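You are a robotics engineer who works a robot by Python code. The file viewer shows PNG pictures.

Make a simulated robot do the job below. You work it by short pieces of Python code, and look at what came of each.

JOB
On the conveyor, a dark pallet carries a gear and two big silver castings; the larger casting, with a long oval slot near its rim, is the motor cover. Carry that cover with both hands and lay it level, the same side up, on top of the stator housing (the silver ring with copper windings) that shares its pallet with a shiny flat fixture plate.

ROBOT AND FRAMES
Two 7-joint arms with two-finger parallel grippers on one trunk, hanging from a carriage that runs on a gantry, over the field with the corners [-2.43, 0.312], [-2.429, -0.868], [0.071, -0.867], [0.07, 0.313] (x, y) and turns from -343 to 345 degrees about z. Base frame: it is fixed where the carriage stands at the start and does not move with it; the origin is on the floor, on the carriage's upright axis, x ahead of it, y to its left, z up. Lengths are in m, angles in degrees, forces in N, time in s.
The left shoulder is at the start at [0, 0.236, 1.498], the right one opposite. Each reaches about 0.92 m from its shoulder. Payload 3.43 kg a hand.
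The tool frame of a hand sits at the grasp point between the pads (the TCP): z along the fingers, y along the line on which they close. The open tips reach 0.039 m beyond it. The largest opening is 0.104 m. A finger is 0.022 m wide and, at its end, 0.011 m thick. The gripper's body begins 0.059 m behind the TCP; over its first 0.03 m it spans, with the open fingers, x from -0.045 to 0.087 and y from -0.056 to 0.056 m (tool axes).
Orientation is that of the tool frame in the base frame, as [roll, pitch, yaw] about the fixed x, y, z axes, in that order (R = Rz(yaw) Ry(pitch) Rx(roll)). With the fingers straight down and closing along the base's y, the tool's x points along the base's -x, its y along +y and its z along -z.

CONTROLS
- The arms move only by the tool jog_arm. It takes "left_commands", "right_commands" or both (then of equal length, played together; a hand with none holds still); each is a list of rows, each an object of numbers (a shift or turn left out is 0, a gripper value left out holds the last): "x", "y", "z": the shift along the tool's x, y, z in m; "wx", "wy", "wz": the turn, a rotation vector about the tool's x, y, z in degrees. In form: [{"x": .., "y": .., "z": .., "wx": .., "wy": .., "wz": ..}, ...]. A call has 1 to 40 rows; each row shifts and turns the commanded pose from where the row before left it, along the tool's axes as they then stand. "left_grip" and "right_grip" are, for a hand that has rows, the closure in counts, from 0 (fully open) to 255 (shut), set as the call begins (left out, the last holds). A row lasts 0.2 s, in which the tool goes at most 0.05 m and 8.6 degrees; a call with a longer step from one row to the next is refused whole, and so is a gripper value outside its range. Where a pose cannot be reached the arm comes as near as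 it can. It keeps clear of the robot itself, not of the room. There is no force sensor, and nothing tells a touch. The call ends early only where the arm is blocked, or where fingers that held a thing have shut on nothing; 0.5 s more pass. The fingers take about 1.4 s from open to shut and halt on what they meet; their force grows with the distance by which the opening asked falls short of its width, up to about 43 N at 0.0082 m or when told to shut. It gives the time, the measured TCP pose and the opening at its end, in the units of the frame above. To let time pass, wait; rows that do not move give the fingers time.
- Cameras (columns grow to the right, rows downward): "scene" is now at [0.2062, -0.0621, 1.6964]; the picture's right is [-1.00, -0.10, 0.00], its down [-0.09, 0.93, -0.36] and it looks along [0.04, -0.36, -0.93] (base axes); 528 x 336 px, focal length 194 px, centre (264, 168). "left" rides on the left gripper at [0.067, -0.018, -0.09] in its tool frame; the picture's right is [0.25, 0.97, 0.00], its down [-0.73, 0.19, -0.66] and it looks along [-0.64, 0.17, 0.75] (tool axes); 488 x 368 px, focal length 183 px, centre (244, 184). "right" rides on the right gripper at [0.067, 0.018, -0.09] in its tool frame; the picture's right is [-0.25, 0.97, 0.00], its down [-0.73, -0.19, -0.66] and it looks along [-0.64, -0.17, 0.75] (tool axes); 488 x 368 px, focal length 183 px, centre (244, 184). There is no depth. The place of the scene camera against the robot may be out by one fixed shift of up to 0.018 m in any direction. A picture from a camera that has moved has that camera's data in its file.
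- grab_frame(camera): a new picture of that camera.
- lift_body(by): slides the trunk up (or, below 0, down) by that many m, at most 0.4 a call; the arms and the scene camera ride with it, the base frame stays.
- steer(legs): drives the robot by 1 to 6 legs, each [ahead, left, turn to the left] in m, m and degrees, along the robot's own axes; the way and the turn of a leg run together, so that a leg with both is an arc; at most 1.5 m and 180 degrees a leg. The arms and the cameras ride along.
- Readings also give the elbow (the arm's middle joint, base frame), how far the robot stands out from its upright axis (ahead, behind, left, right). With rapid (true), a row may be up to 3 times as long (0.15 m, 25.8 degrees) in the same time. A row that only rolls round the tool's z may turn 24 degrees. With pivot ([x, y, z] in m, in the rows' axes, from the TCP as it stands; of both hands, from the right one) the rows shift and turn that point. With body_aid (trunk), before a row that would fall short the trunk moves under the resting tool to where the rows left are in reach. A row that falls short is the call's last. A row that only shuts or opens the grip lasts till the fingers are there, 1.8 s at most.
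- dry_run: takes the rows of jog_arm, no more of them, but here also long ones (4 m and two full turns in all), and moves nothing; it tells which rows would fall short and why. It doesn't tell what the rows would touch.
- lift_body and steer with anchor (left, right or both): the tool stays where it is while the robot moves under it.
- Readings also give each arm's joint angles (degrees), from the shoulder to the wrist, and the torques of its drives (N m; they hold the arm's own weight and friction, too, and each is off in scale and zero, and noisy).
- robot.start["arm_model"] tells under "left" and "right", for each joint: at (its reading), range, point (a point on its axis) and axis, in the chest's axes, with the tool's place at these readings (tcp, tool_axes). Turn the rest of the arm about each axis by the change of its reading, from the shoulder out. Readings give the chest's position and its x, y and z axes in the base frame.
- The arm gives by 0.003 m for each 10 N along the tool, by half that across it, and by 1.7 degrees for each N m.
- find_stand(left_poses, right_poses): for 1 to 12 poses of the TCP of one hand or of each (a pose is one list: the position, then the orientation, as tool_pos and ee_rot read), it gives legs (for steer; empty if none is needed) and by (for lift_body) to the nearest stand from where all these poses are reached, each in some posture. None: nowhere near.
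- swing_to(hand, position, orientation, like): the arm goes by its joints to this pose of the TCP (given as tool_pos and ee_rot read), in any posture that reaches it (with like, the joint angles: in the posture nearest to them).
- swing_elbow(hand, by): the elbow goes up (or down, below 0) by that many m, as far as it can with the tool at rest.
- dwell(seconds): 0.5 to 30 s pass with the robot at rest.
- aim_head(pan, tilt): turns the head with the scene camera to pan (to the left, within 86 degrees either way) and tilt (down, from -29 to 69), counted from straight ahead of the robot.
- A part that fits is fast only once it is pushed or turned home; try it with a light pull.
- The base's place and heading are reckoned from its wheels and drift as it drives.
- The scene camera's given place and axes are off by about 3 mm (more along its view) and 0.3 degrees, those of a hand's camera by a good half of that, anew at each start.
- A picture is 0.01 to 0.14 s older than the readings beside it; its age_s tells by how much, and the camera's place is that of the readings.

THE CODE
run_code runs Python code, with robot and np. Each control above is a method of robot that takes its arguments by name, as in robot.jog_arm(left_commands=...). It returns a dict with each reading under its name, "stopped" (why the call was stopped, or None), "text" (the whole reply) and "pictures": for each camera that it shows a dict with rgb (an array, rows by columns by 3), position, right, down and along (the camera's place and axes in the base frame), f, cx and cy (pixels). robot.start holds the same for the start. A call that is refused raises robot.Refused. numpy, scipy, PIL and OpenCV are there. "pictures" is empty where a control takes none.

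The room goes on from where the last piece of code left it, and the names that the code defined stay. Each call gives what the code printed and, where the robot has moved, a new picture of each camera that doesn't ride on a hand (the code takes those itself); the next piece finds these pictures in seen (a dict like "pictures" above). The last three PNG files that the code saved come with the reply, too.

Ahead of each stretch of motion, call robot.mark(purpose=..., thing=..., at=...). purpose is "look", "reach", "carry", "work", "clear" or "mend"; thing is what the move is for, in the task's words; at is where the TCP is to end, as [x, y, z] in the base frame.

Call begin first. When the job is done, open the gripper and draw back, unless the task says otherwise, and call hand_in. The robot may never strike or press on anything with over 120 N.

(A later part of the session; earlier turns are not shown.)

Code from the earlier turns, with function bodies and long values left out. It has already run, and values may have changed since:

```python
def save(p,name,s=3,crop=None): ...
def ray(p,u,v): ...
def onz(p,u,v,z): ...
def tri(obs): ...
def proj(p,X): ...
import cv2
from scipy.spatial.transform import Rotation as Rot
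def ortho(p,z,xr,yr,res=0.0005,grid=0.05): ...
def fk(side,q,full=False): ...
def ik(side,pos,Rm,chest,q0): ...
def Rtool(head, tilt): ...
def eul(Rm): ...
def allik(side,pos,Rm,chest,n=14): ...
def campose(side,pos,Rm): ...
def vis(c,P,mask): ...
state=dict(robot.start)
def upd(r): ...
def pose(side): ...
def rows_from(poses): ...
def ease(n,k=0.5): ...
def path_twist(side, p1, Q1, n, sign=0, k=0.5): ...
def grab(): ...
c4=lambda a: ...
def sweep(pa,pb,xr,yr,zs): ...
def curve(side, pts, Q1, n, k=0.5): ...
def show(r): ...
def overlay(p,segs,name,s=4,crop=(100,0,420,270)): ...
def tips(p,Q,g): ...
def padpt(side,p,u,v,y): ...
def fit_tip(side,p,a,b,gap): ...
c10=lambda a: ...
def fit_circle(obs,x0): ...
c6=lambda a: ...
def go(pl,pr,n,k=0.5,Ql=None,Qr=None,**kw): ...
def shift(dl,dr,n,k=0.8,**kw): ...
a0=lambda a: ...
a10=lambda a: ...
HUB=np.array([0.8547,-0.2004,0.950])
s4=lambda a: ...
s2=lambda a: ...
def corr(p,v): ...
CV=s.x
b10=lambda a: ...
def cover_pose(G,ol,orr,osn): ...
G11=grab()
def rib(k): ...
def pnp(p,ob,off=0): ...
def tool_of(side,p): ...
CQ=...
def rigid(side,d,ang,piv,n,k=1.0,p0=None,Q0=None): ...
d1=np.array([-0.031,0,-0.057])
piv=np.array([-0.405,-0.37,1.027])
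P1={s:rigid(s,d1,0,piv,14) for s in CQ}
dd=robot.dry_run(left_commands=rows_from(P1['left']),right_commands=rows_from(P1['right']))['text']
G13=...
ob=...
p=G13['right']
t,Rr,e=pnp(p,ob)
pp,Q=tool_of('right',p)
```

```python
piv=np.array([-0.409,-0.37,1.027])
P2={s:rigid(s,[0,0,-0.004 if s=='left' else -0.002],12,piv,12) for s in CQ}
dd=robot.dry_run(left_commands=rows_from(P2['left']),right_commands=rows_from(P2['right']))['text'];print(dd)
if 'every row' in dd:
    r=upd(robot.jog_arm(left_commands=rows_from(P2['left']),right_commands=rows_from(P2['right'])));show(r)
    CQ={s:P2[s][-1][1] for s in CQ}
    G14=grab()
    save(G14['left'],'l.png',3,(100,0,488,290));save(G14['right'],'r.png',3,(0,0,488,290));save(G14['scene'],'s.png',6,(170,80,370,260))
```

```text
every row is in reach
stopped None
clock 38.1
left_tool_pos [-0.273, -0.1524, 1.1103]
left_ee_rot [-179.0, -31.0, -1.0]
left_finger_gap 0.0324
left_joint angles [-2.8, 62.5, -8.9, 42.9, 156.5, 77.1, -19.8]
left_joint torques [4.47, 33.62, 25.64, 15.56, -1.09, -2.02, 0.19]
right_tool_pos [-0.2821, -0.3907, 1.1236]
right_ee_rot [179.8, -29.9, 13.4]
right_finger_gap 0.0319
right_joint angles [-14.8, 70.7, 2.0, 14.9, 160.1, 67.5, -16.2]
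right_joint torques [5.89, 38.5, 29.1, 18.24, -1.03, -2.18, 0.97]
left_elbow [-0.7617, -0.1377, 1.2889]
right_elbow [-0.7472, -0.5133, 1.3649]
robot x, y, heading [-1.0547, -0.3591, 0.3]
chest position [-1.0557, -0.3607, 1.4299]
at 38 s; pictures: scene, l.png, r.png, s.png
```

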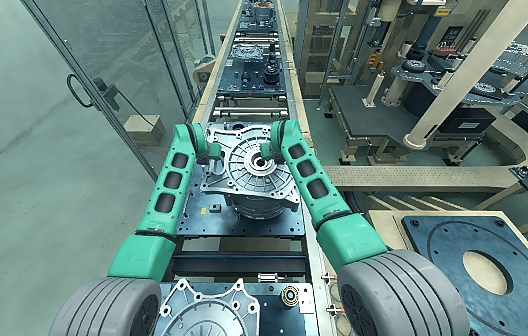

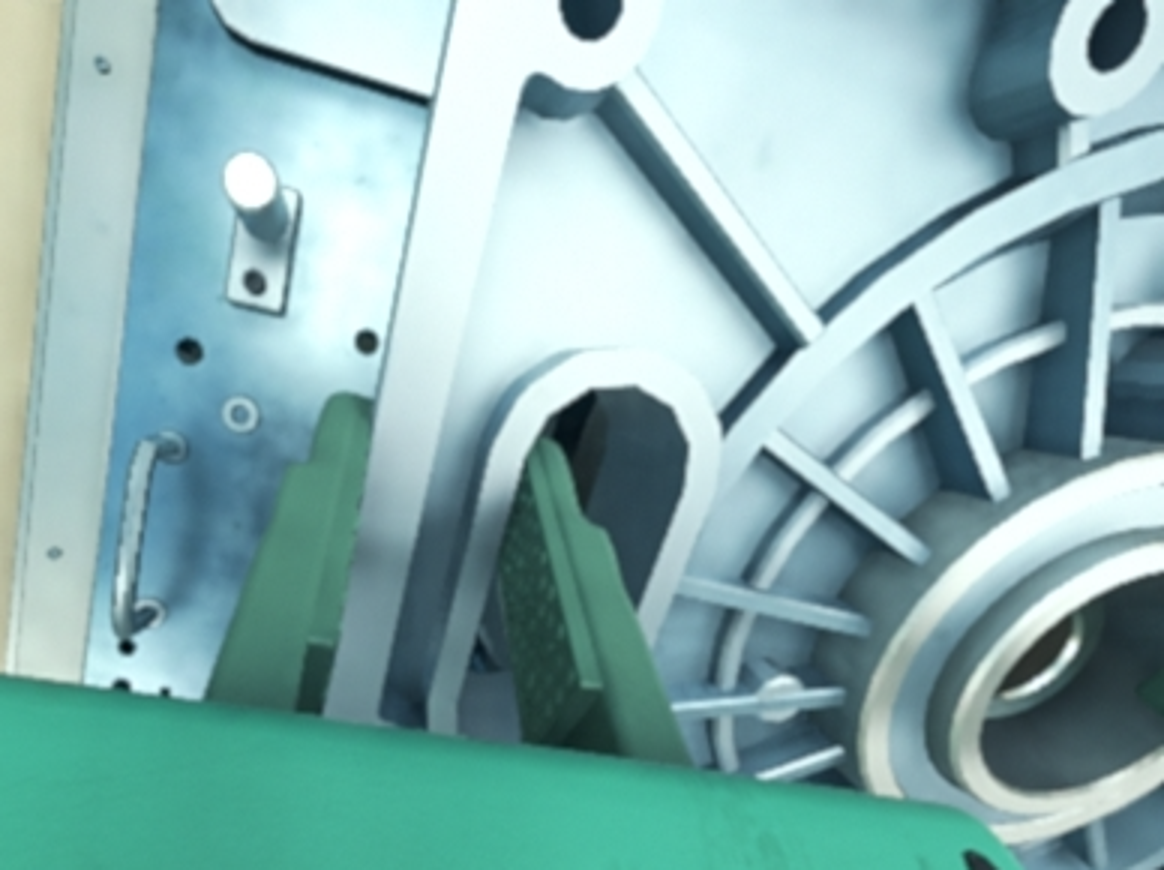

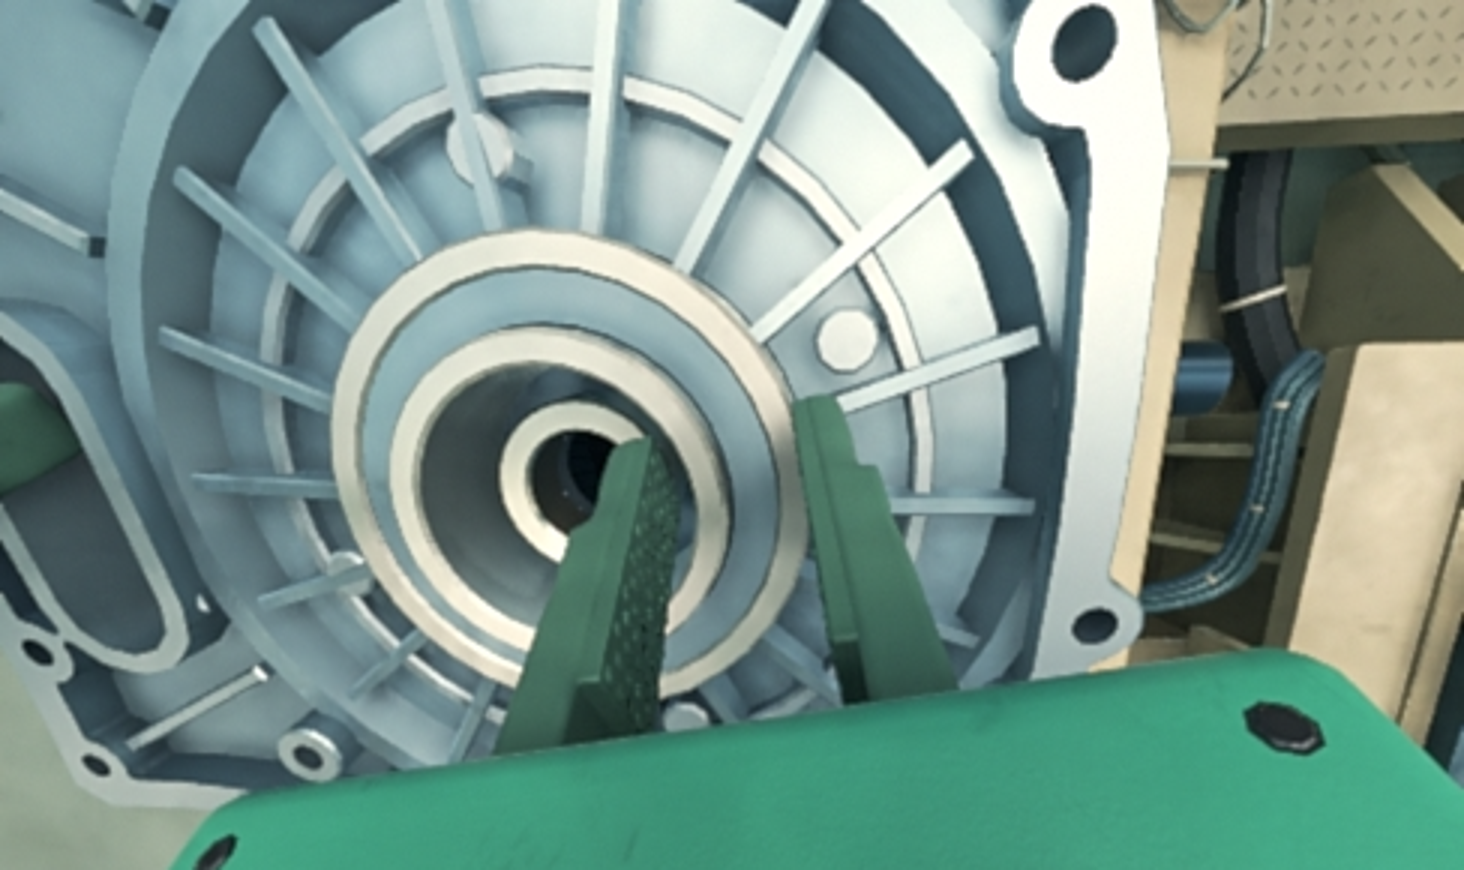

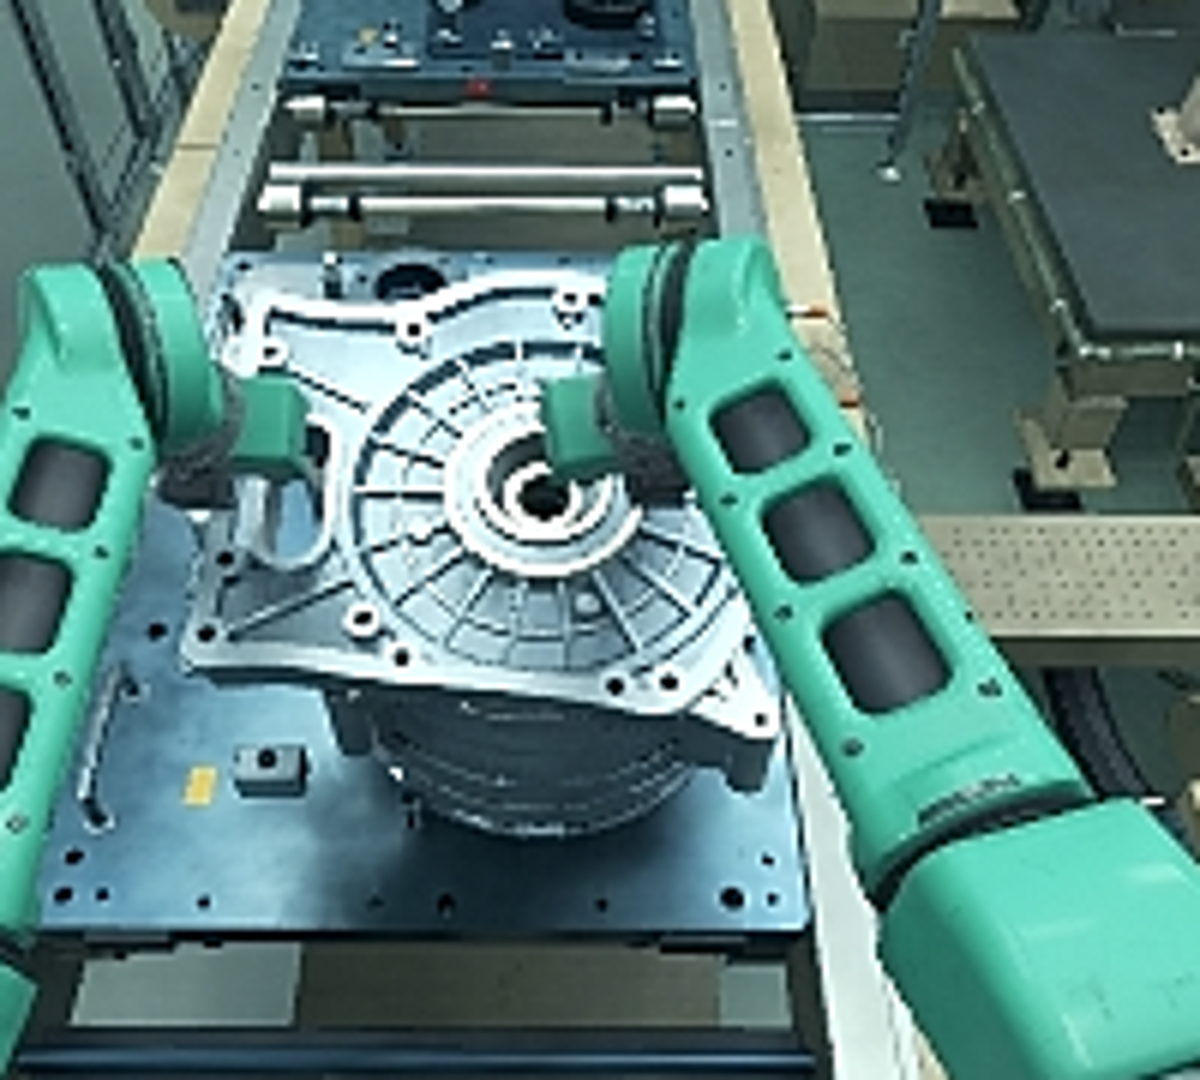

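```python
ob={'l2':(38,651),'nl':(97,765),'nearL':(310,755),'rb':(1095,626),'fr':(1084,42),'boss':(847,340),0:(1033,504),1:(1037,334),2:(967,146),6:(260,22),7:(177,173),8:(161,334),9:(194,482),10:(259,600),11:(351,696)}
p=G14['right'];t,Rr,e=pnp(p,ob);pp,Q=tool_of('right',p);print(t,Rr.as_rotvec(degrees=True),round(e,1))
for nm,c in(('in rear',[-0.0105,-0.0178,0.021]),('in front',[0.0114,-0.0178,0.021]),('out rear',[-0.0105,0.0152,0.021])):
    q=Rr.inv().apply(pp+Q@np.array(c)-t);print('   ',nm,q+HUB,round(np.hypot(*q[:2]),4))
for P in([0.725,-0.12],[0.716,-0.2],[0.706,-0.26],[0.71,-0.285],[0.995,-0.2]):
    w=Rr.apply(np.r_[P,0.906]-HUB)+t;print(P,w,round(np.hypot(w[0]+0.2585,w[1]+0.34),3))
edge=Rr.apply(np.array([0.716,-0.2,0.906])-HUB)+t
hubf=np.array([edge[0]+0.1387,edge[1],1.071]);print('hub flat',hubf)
D3={};PV={}
for s in CQ:
    pp,Q=pose(s);PV[s]=pp+Q@np.array([-0.005,0,0.018]);D3[s]=hubf+Rr.inv().apply(PV[s]-t)-PV[s];print(s,D3[s])
for ang in(0,-2,-4,-6):
    P3={s:rigid(s,D3[s],ang if s=='right' else 0,PV[s],10) for s in CQ}
    print(ang,robot.dry_run(left_commands=rows_from(P3['left']),right_commands=rows_from(P3['right']))['text'])
```

```text
[-0.2842 -0.3433  1.0972] [  0.9933 -10.8539  -0.7203] 1.2
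    in rear [ 0.8525 -0.2309  0.9528] 0.0306
    in front [ 0.8726 -0.2261  0.96  ] 0.0313
    out rear [ 0.8604 -0.263   0.9522] 0.0628
[0.725, -0.12] [-0.4024 -0.2603  1.031 ] 0.165
[0.716, -0.2] [-0.4121 -0.3402  1.0279] 0.154
[0.706, -0.26] [-0.4226 -0.4     1.0249] 0.175
[0.71, -0.285] [-0.419  -0.4251  1.0252] 0.182
[0.995, -0.2] [-0.1382 -0.3441  1.0804] 0.12
hub flat [-0.2734 -0.3402  1.071 ]
left [ 0.0069  0.0031 -0.0322]
right [ 0.0129  0.0033 -0.0268]
0 right hand would fall short: row 3, 5, 7, 9 (row 3: the arm is stretched; short by 0.004 m and 0.0 degrees; no clear posture reaches the last pose from here; with body_aid the robot looks for a place from which the rows are in reach)
-2 right hand would fall short: row 4, 6, 8 (row 4: the arm is stretched; short by 0.006 m and 0.0 degrees; the last pose is in reach with the trunk moved by -0.1 m; with body_aid the robot looks for a place from which the rows are in reach)
-4 right hand would fall short: row 6 (row 6: the arm is stretched; short by 0.006 m and 1.0 degrees; the last pose is in reach with the trunk moved by -0.05 m; with body_aid the robot looks for a place from which the rows are in reach)
-6 every row is in reach
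at 38 s; pictures: scene
```

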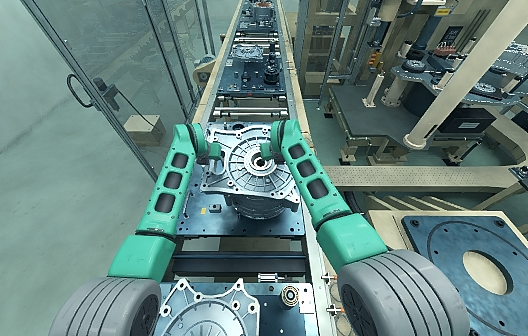

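```python
for s in CQ:
    pp,Q=pose(s);PV[s]=pp+Q@np.array([-0.0105,0,0.021]);D3[s]=hubf+[0.009,-0.004,0]+Rr.inv().apply(PV[s]-t)-PV[s];print(s,D3[s])
for ang in(-9,-10,-11,-12,-14):
    P3={s:rigid(s,D3[s],ang if s=='right' else 0,PV[s],11,0.8) for s in CQ}
    for s,dz in(('left',0.001),('right',0.002)):
        for i in range(2): P3[s].append((P3[s][-1][0]-[0,0,dz],P3[s][-1][1]))
    dd=robot.dry_run(left_commands=rows_from(P3['left']),right_commands=rows_from(P3['right']))['text'];print(ang,dd)
    if 'every row' in dd: break
if 'every row' in dd:
    r=upd(robot.jog_arm(left_commands=rows_from(P3['left']),right_commands=rows_from(P3['right'])));show(r)
    CQ={s:P3[s][-1][1] for s in CQ}
    G15=grab()
    save(G15['left'],'l.png',3,(100,0,488,290));save(G15['right'],'r.png',3,(0,0,488,290));save(G15['scene'],'s.png',6,(170,80,370,260))
```

```text
left [ 0.0149 -0.001  -0.0315]
right [ 0.021  -0.0008 -0.0261]
-9 every row is in reach
stopped stopped in row 9 (right hand): the held thing left the tool; the commanded pose is now the measured one
clock 41.1
left_tool_pos [-0.2611, -0.1509, 1.0874]
left_ee_rot [-179.4, -31.1, -0.7]
left_finger_gap 0.0324
left_joint angles [-2.7, 68.0, -3.3, 21.2, 160.7, 64.3, -14.9]
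left_joint torques [0.81, 33.92, 25.47, 14.33, -0.46, -1.54, -0.28]
right_tool_pos [-0.2602, -0.3923, 1.1095]
right_ee_rot [178.6, -37.8, 13.5]
right_finger_gap 0.0001
right_joint angles [-14.6, 73.1, -12.8, 26.9, 161.6, 57.6, -12.3]
right_joint torques [0.71, 24.14, 17.48, 10.09, -0.17, -0.76, 0.25]
left_elbow [-0.7438, -0.1378, 1.3335]
right_elbow [-0.7497, -0.5154, 1.3396]
robot x, y, heading [-1.0546, -0.3591, 0.3]
chest position [-1.0539, -0.361, 1.4317]
at 41 s; pictures: scene, l.png, r.png, s.png
```

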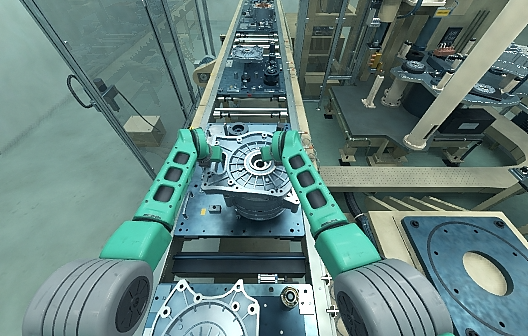

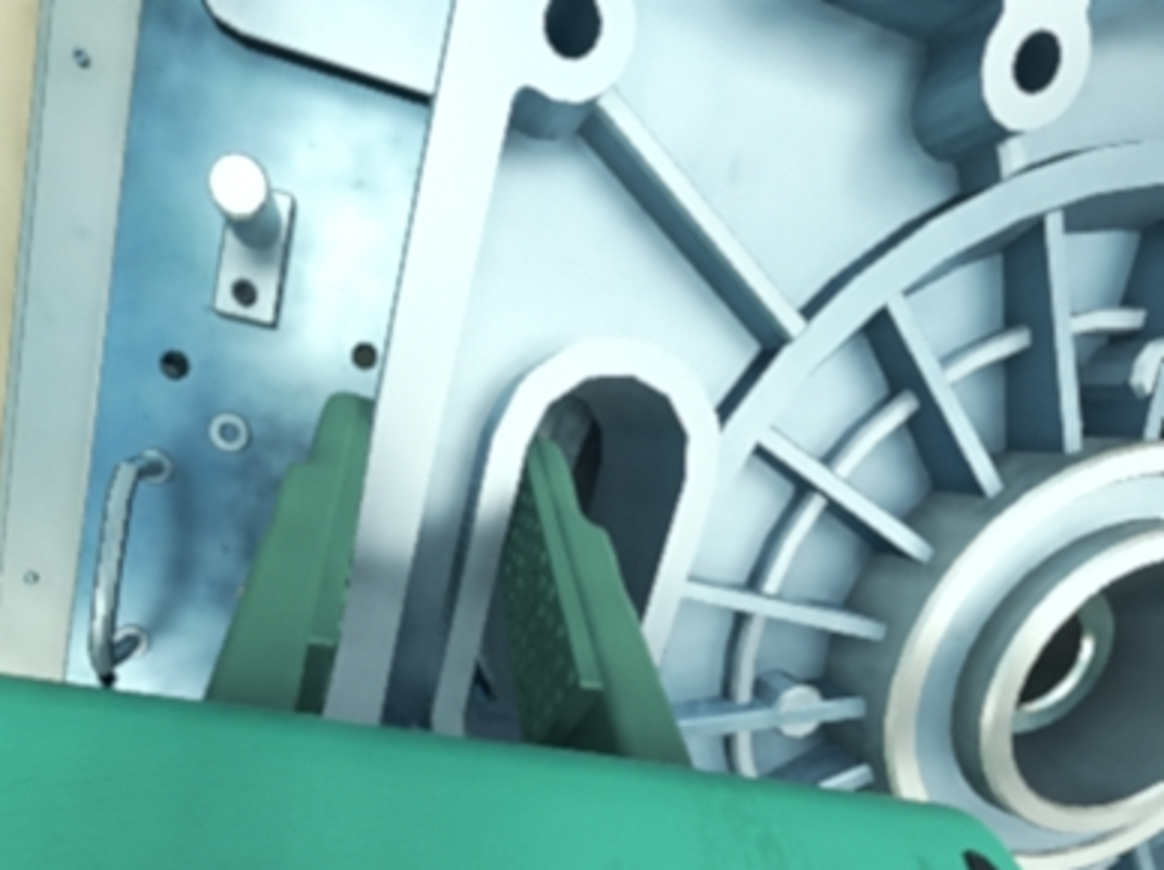

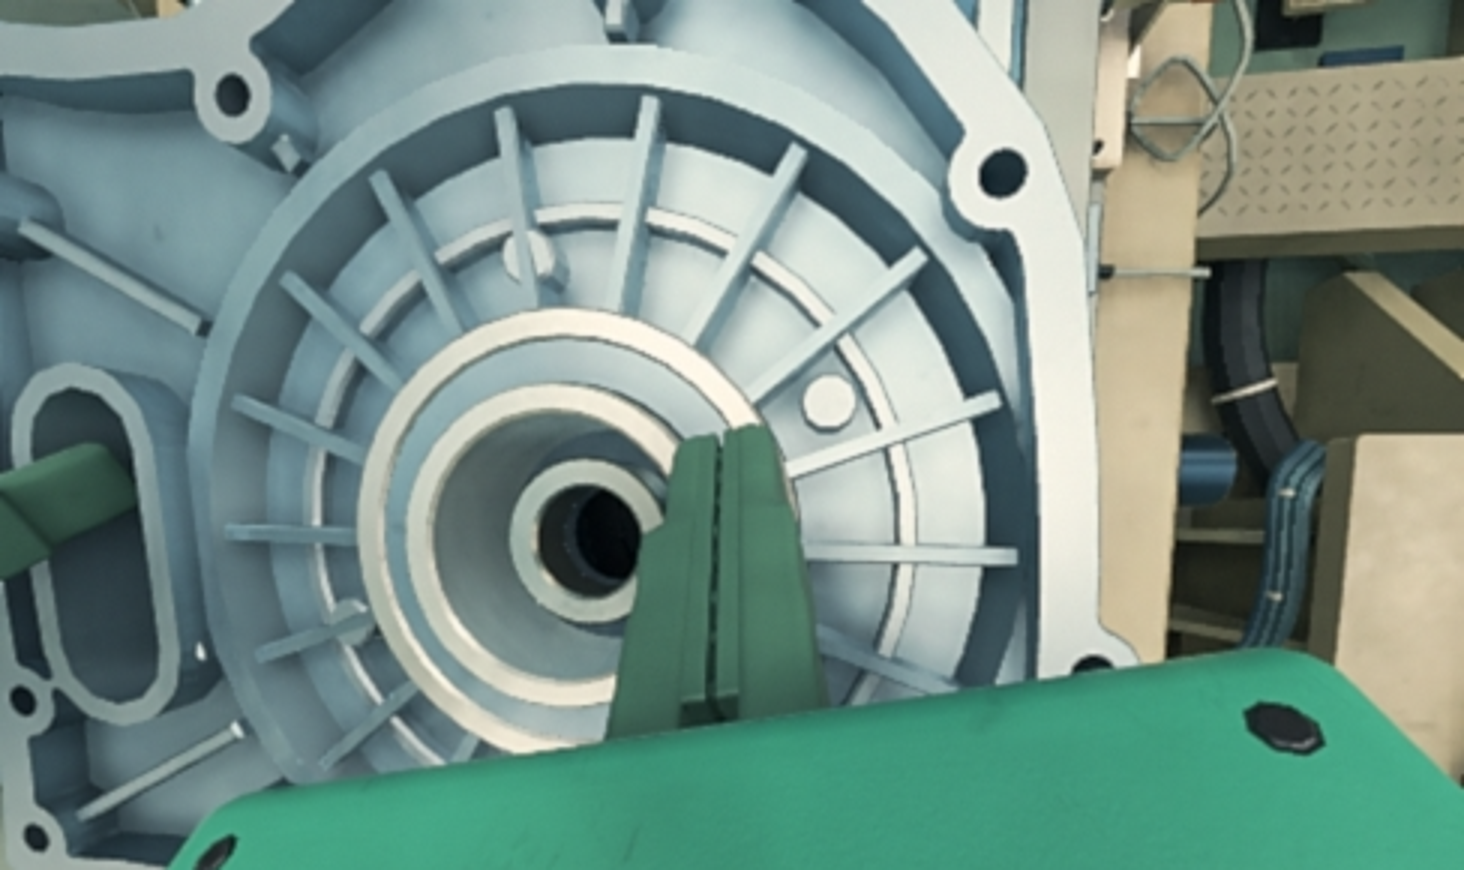

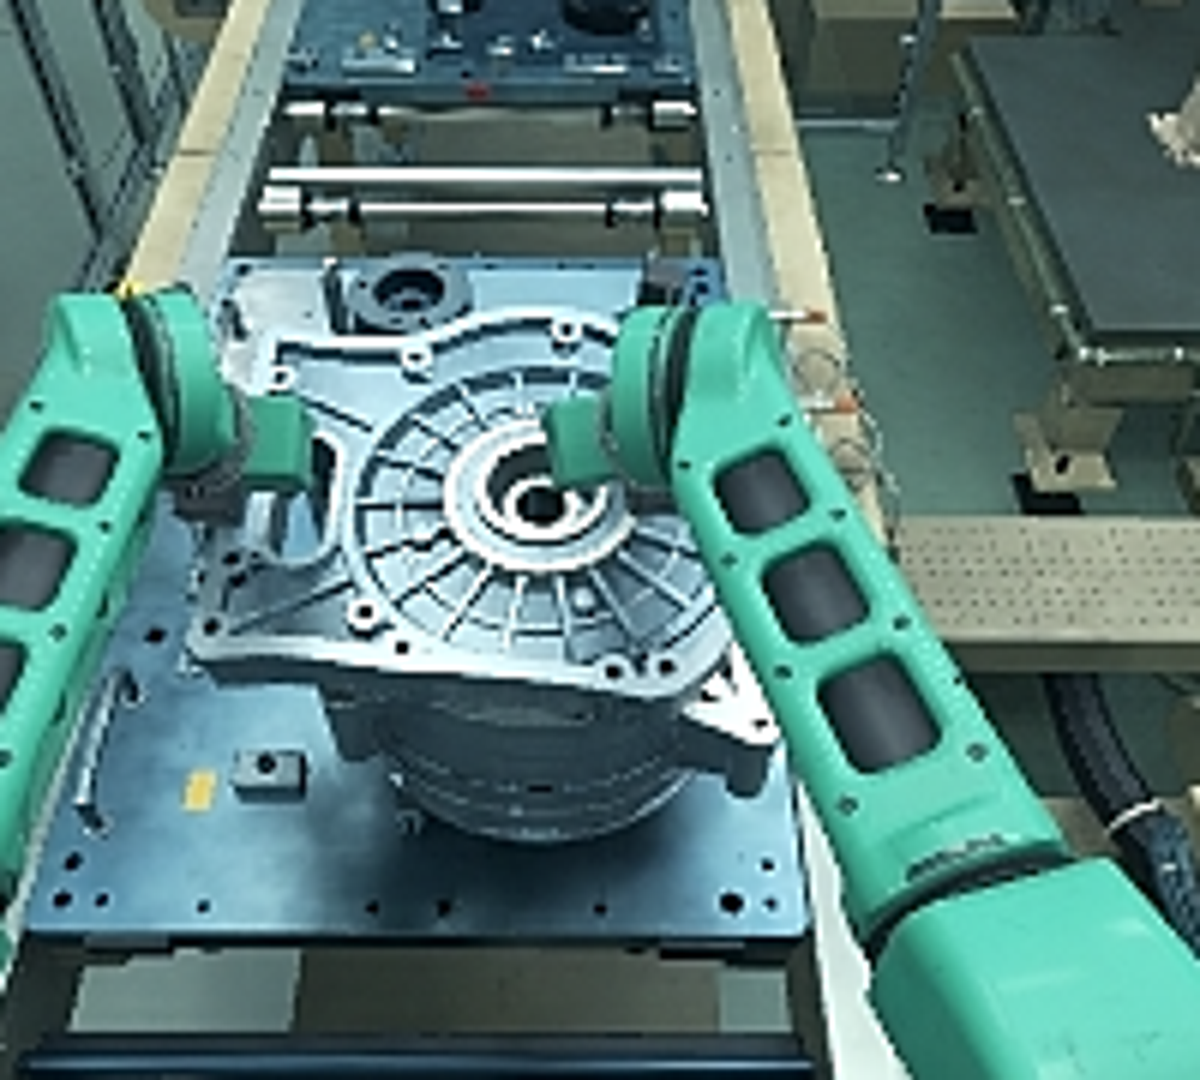

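```python
ob={'l2':(22,700),'nl':(36,837),'l3':(233,95),'fr':(1002,174),'boss':(829,401),0:(1018,554),1:(998,399),2:(921,252),3:(797,145),4:(651,95),5:(502,108),6:(377,172),7:(285,275),8:(235,399),9:(226,530),10:(257,655),11:(322,758)}
p=G15['right'];t,Rr,e=pnp(p,ob);print(t,Rr.as_rotvec(degrees=True),round(e,1))
print(cover_pose(G15,dict(l1=(572,22),l3=(1037,61)),{k:ob[k] for k in('l2','nl','l3','fr')},dict(l1=(281,377),l3=(416,358),far=(566,330),l2=(231,558),nl=(211,626),nearL=(365,612),near=(402,647),nr1=(613,671),nr2=(665,666))))
S15=corr(G15['scene'],CV);print('ear',onz(S15,*s4((761,723)),1.027),'was -0.4085 -0.4775')
for a in range(0,360,45):
    w=np.array([-0.2585+0.148*np.cos(np.radians(a)),-0.34+0.148*np.sin(np.radians(a)),1.027]);print(a,(Rr.inv().apply(w-t)+HUB))
```

```text
[-0.2681 -0.3415  1.0805] [ 0.0135 -2.5271 -0.4165] 3.3
(array([-0.2697, -0.3427,  1.0804]), array([ 0.3652, -3.0981, -0.7966]), np.float64(3.6850127439349016))
ear [-0.4089 -0.4777  1.027 ] was -0.4085 -0.4775
0 [ 1.0097 -0.1977  0.8896]
45 [ 0.9657 -0.0934  0.8915]
90 [ 0.8608 -0.0508  0.8961]
135 [ 0.7566 -0.0949  0.9007]
180 [ 0.714  -0.1999  0.9026]
225 [ 0.7581 -0.3042  0.9007]
270 [ 0.863  -0.3468  0.8961]
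315 [ 0.9672 -0.3027  0.8915]
at 41 s; pictures: none, as the robot has not moved
```

```python
robot.mark(purpose='carry',thing='motor cover',at=[-0.259,-0.151,1.08])
r=upd(robot.jog_arm(left_commands=rows_from(curve('left',[pose('left')[0]+[0.001,0,-0.007]],None,4,0.8))));show(r)
G16=grab()
save(G16['left'],'l.png',3,(100,0,488,290));save(G16['right'],'r.png',3,(0,0,488,290));save(G16['scene'],'s.png',6,(170,80,370,260))
```

```text
stopped None
clock 42.6
left_tool_pos [-0.2592, -0.1505, 1.0828]
left_ee_rot [179.7, -31.1, -0.2]
left_finger_gap 0.0324
left_joint angles [-2.4, 69.7, -3.8, 18.2, 162.4, 62.1, -14.7]
left_joint torques [-2.03, 28.02, 22.52, 12.86, -0.04, -1.21, -0.46]
right_tool_pos [-0.2598, -0.3927, 1.1094]
right_ee_rot [178.7, -37.7, 13.5]
right_finger_gap 0.0001
right_joint angles [-14.6, 73.0, -12.8, 26.7, 161.7, 57.6, -12.3]
right_joint torques [1.01, 24.9, 16.93, 10.08, -0.02, -0.85, 0.27]
left_elbow [-0.7414, -0.1367, 1.3427]
right_elbow [-0.7497, -0.5154, 1.3396]
robot x, y, heading [-1.0546, -0.3591, 0.3]
chest position [-1.0537, -0.3605, 1.4321]
at 43 s; pictures: scene, l.png, r.png, s.png
```

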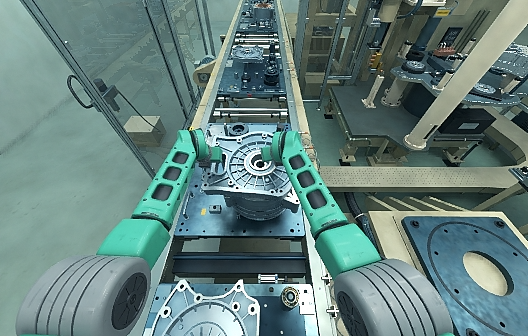

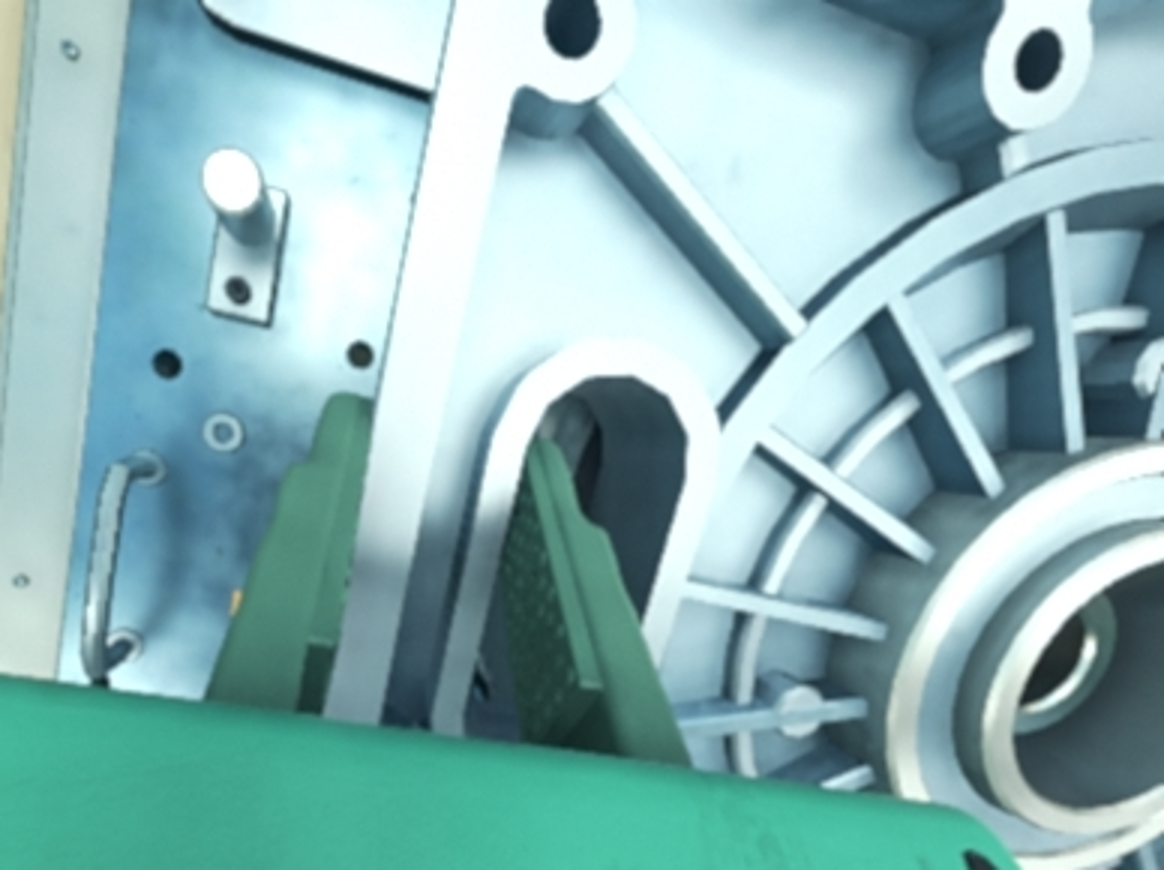

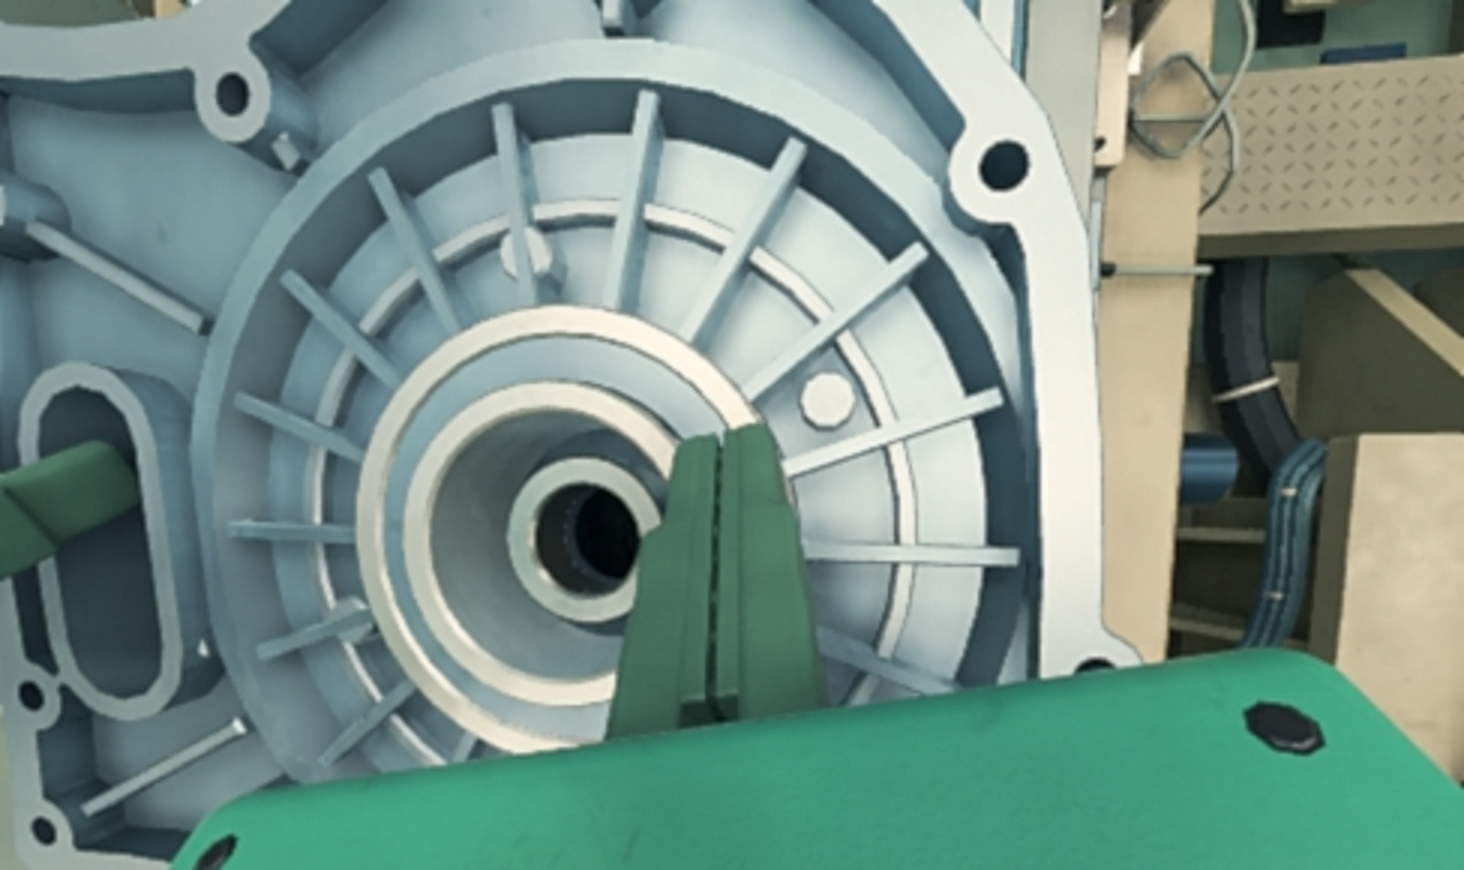

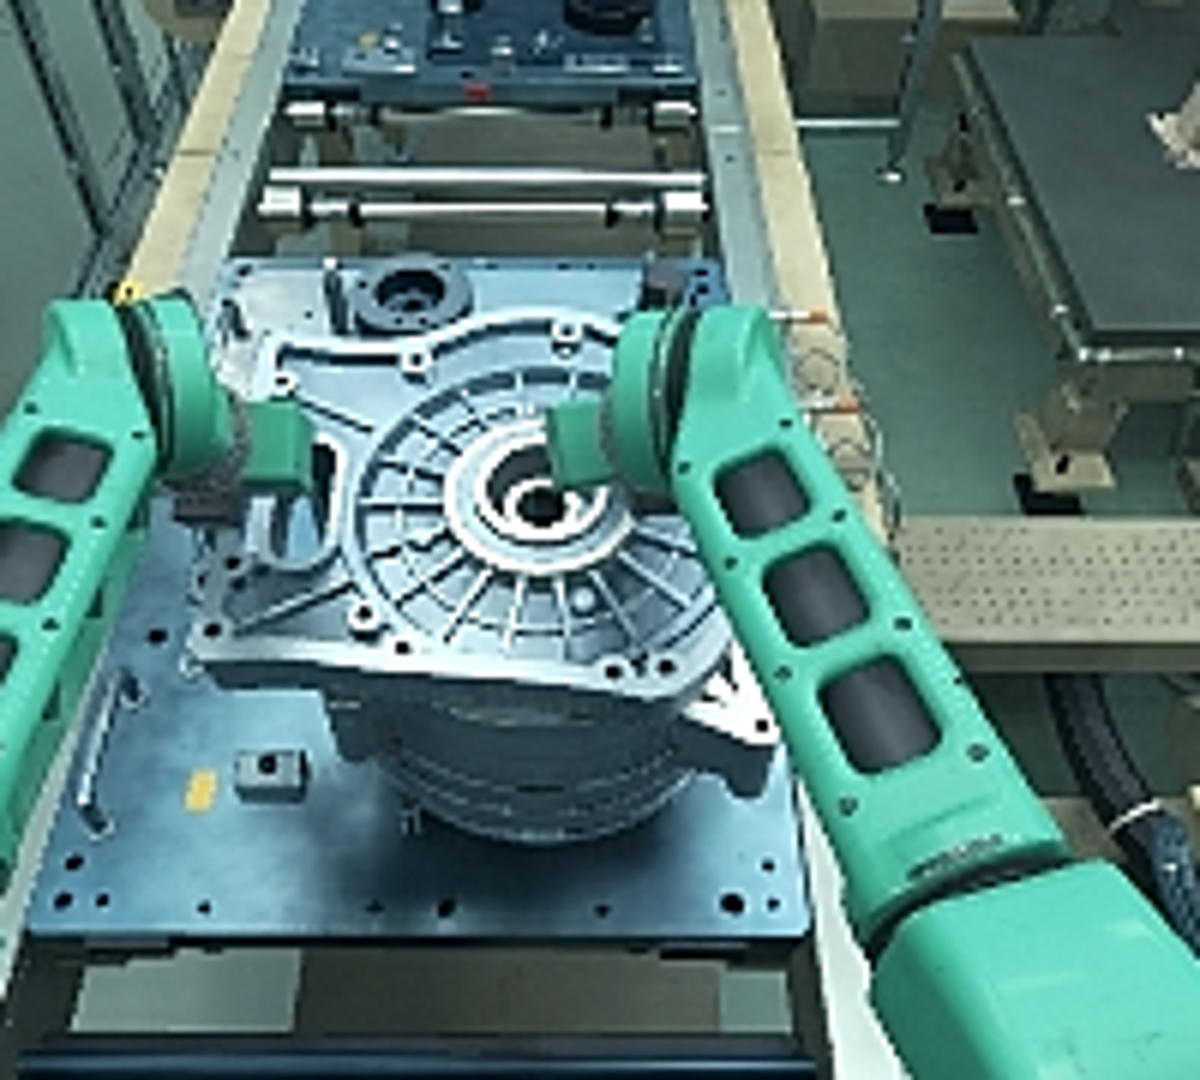

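```python
p0,Q0=pose('left')
rl=rows_from(curve('left',[p0+[0.0,0,-0.006]],None,4,0.8))
dd=robot.dry_run(left_commands=rl)['text'];print(dd)
if 'every row' in dd:
    r=upd(robot.jog_arm(left_commands=rl));show(r)
G17=grab()
def track(pa,pb,ob,off=0):
    a=cv2.cvtColor(pa['rgb'].astype(np.uint8),cv2.COLOR_RGB2GRAY);b=cv2.cvtColor(pb['rgb'].astype(np.uint8),cv2.COLOR_RGB2GRAY)
    P=np.array([[off+u/3-.5,v/3-.5] for u,v in ob.values()],np.float32)
    P2,st,_=cv2.calcOpticalFlowPyrLK(a,b,P,None,winSize=(13,13),maxLevel=2)
    return {k:((p[0]+.5-off)*3,(p[1]+.5)*3) for k,p,s in zip(ob,P2,st) if s}
ob15=ob;ob16=track(G15['right'],G16['right'],ob15);ob17=track(G16['right'],G17['right'],ob16)
for G,o in((G15,ob15),(G16,ob16),(G17,ob17)):
    t,Rr,e=pnp(G['right'],o);print(t,Rr.as_rotvec(degrees=True),round(e,1))
save(G17['left'],'l.png',3,(100,0,488,290));save(G17['scene'],'s.png',10,(190,120,320,230))
```

```text
every row is in reach
stopped None
clock 43.9
left_tool_pos [-0.2609, -0.1506, 1.083]
left_ee_rot [179.6, -31.1, -0.3]
left_finger_gap 0.0324
left_joint angles [-2.4, 69.1, -3.7, 19.1, 162.6, 62.4, -15.0]
left_joint torques [-1.97, 25.56, 20.01, 10.73, -0.15, -0.78, -0.5]
right_tool_pos [-0.2593, -0.3926, 1.1097]
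right_ee_rot [178.7, -37.7, 13.5]
right_finger_gap 0.0001
right_joint angles [-14.6, 73.0, -12.8, 26.8, 161.7, 57.6, -12.3]
right_joint torques [0.64, 24.08, 17.45, 10.53, -0.09, -0.71, 0.23]
left_elbow [-0.7438, -0.1321, 1.3415]
right_elbow [-0.7499, -0.5137, 1.3383]
robot x, y, heading [-1.0546, -0.3591, 0.3]
chest position [-1.0547, -0.3605, 1.4311]
[-0.2681 -0.3415  1.0805] [ 0.0135 -2.5271 -0.4165] 3.3
[-0.2688 -0.3419  1.0782] [-0.8244 -2.6909 -0.5309] 3.4
[-0.2687 -0.3416  1.0785] [-1.1382 -2.5817 -0.577 ] 3.3
at 44 s; pictures: scene, l.png, s.png
```

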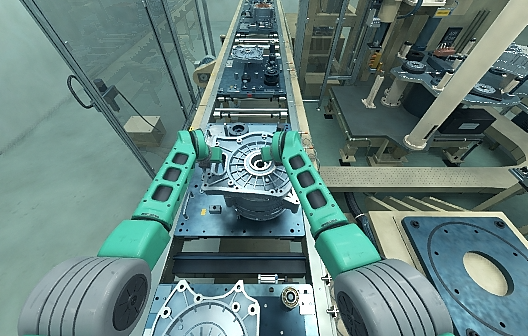

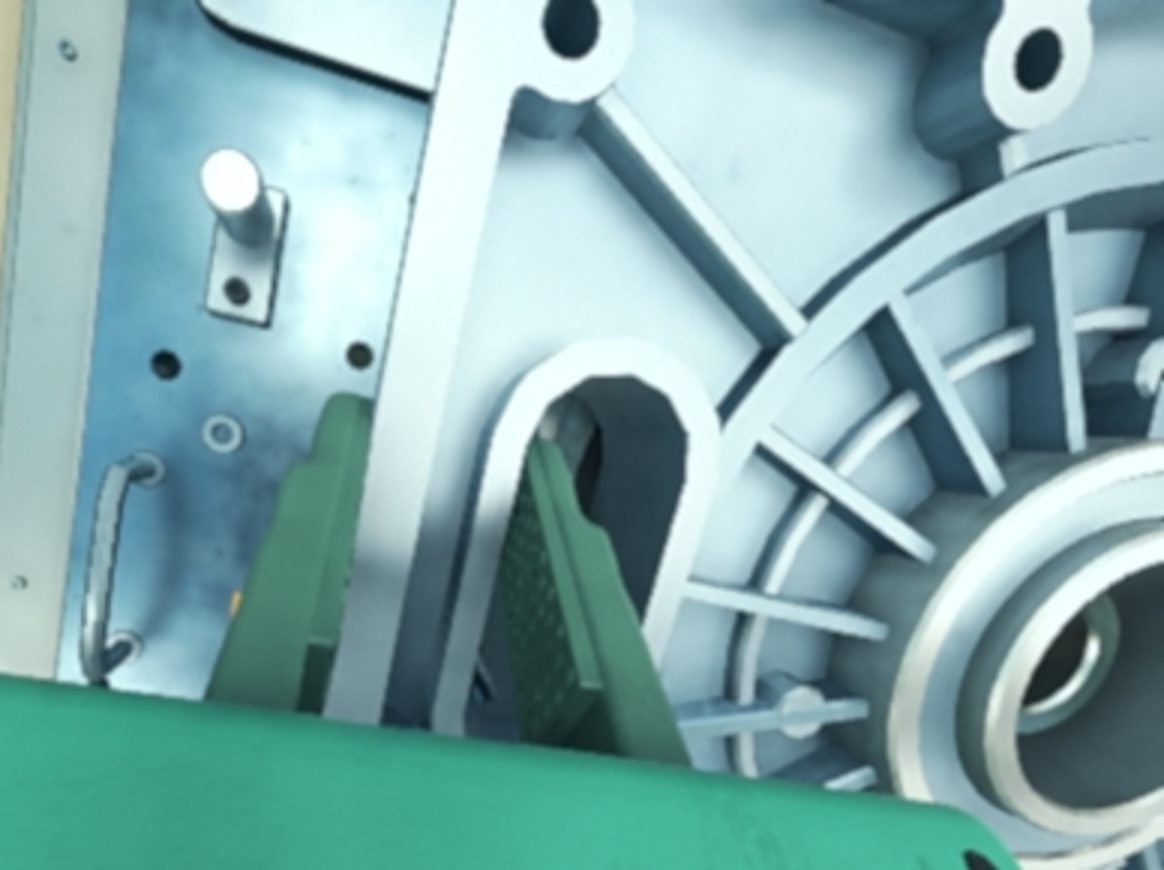

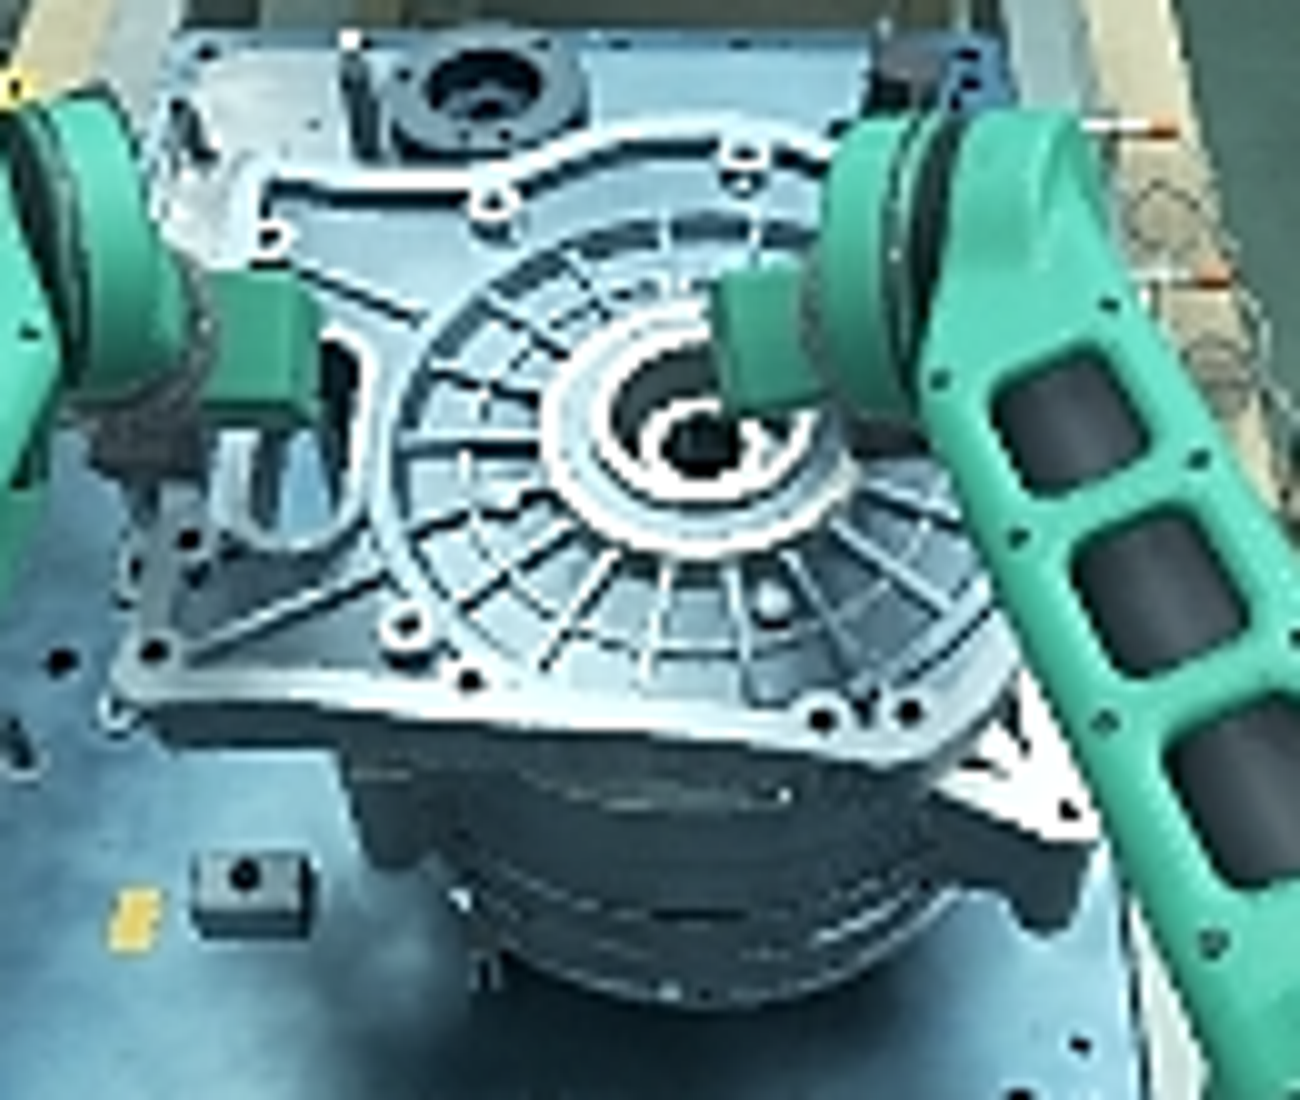

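```python
robot.mark(purpose='clear',thing='motor cover',at=[-0.40,-0.13,1.25])
r=upd(robot.jog_arm(left_commands=[{}],left_grip=132));print(r['stopped'],r['left_finger_gap'],r['left_tool_pos'])
G18=grab();ob18=track(G17['right'],G18['right'],ob17);t,Rr,e=pnp(G18['right'],ob18);print(t,Rr.as_rotvec(degrees=True),e)
if r['left_finger_gap']>0.045 and Rr.magnitude()<np.radians(4.5):
    r=shift(np.array([-0.015,0,0.055]),np.array([-0.015,0,0.05]),4,0.4);print(r['stopped'])
    G19=grab()
    r=go([[-0.30,-0.15,1.19],[-0.39,-0.12,1.25]],[[-0.30,-0.395,1.20],[-0.39,-0.50,1.25]],8,0.4,Ql=Rtool(0,48),Qr=Rtool(2,48),left_grip=0,right_grip=0);show(r)
    G20=grab()
    save(G20['left'],'l.png',3,(100,0,488,290));save(G20['right'],'r.png',3,(0,0,420,290));save(G20['scene'],'s.png',10,(190,120,320,230))
```

```text
None 0.0498 [-0.2608, -0.1508, 1.083]
[-0.2686 -0.3417  1.0783] [-1.1071 -2.6085 -0.5764] 3.3145385619850742
None
stopped None
clock 48.3
left_tool_pos [-0.3903, -0.1185, 1.2487]
left_ee_rot [179.8, -48.1, 0.0]
left_finger_gap 0.104
left_joint angles [0.3, 9.8, 43.2, 72.8, 153.1, 92.8, -28.4]
left_joint torques [-0.58, 17.63, 18.68, 9.39, -0.04, -0.9, -0.36]
right_tool_pos [-0.3907, -0.4994, 1.2522]
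right_ee_rot [-179.6, -48.0, 1.7]
right_finger_gap 0.1036
right_joint angles [-9.8, 27.3, 9.0, 94.2, 143.5, 99.7, -24.3]
right_joint torques [0.56, 17.15, 14.23, 9.0, -0.17, -0.8, 0.17]
left_elbow [-0.878, -0.1204, 1.2024]
right_elbow [-0.8553, -0.5602, 1.1786]
robot x, y, heading [-1.0547, -0.3591, 0.3]
chest position [-1.0539, -0.3603, 1.4303]
at 48 s; pictures: scene, l.png, r.png, s.png
```

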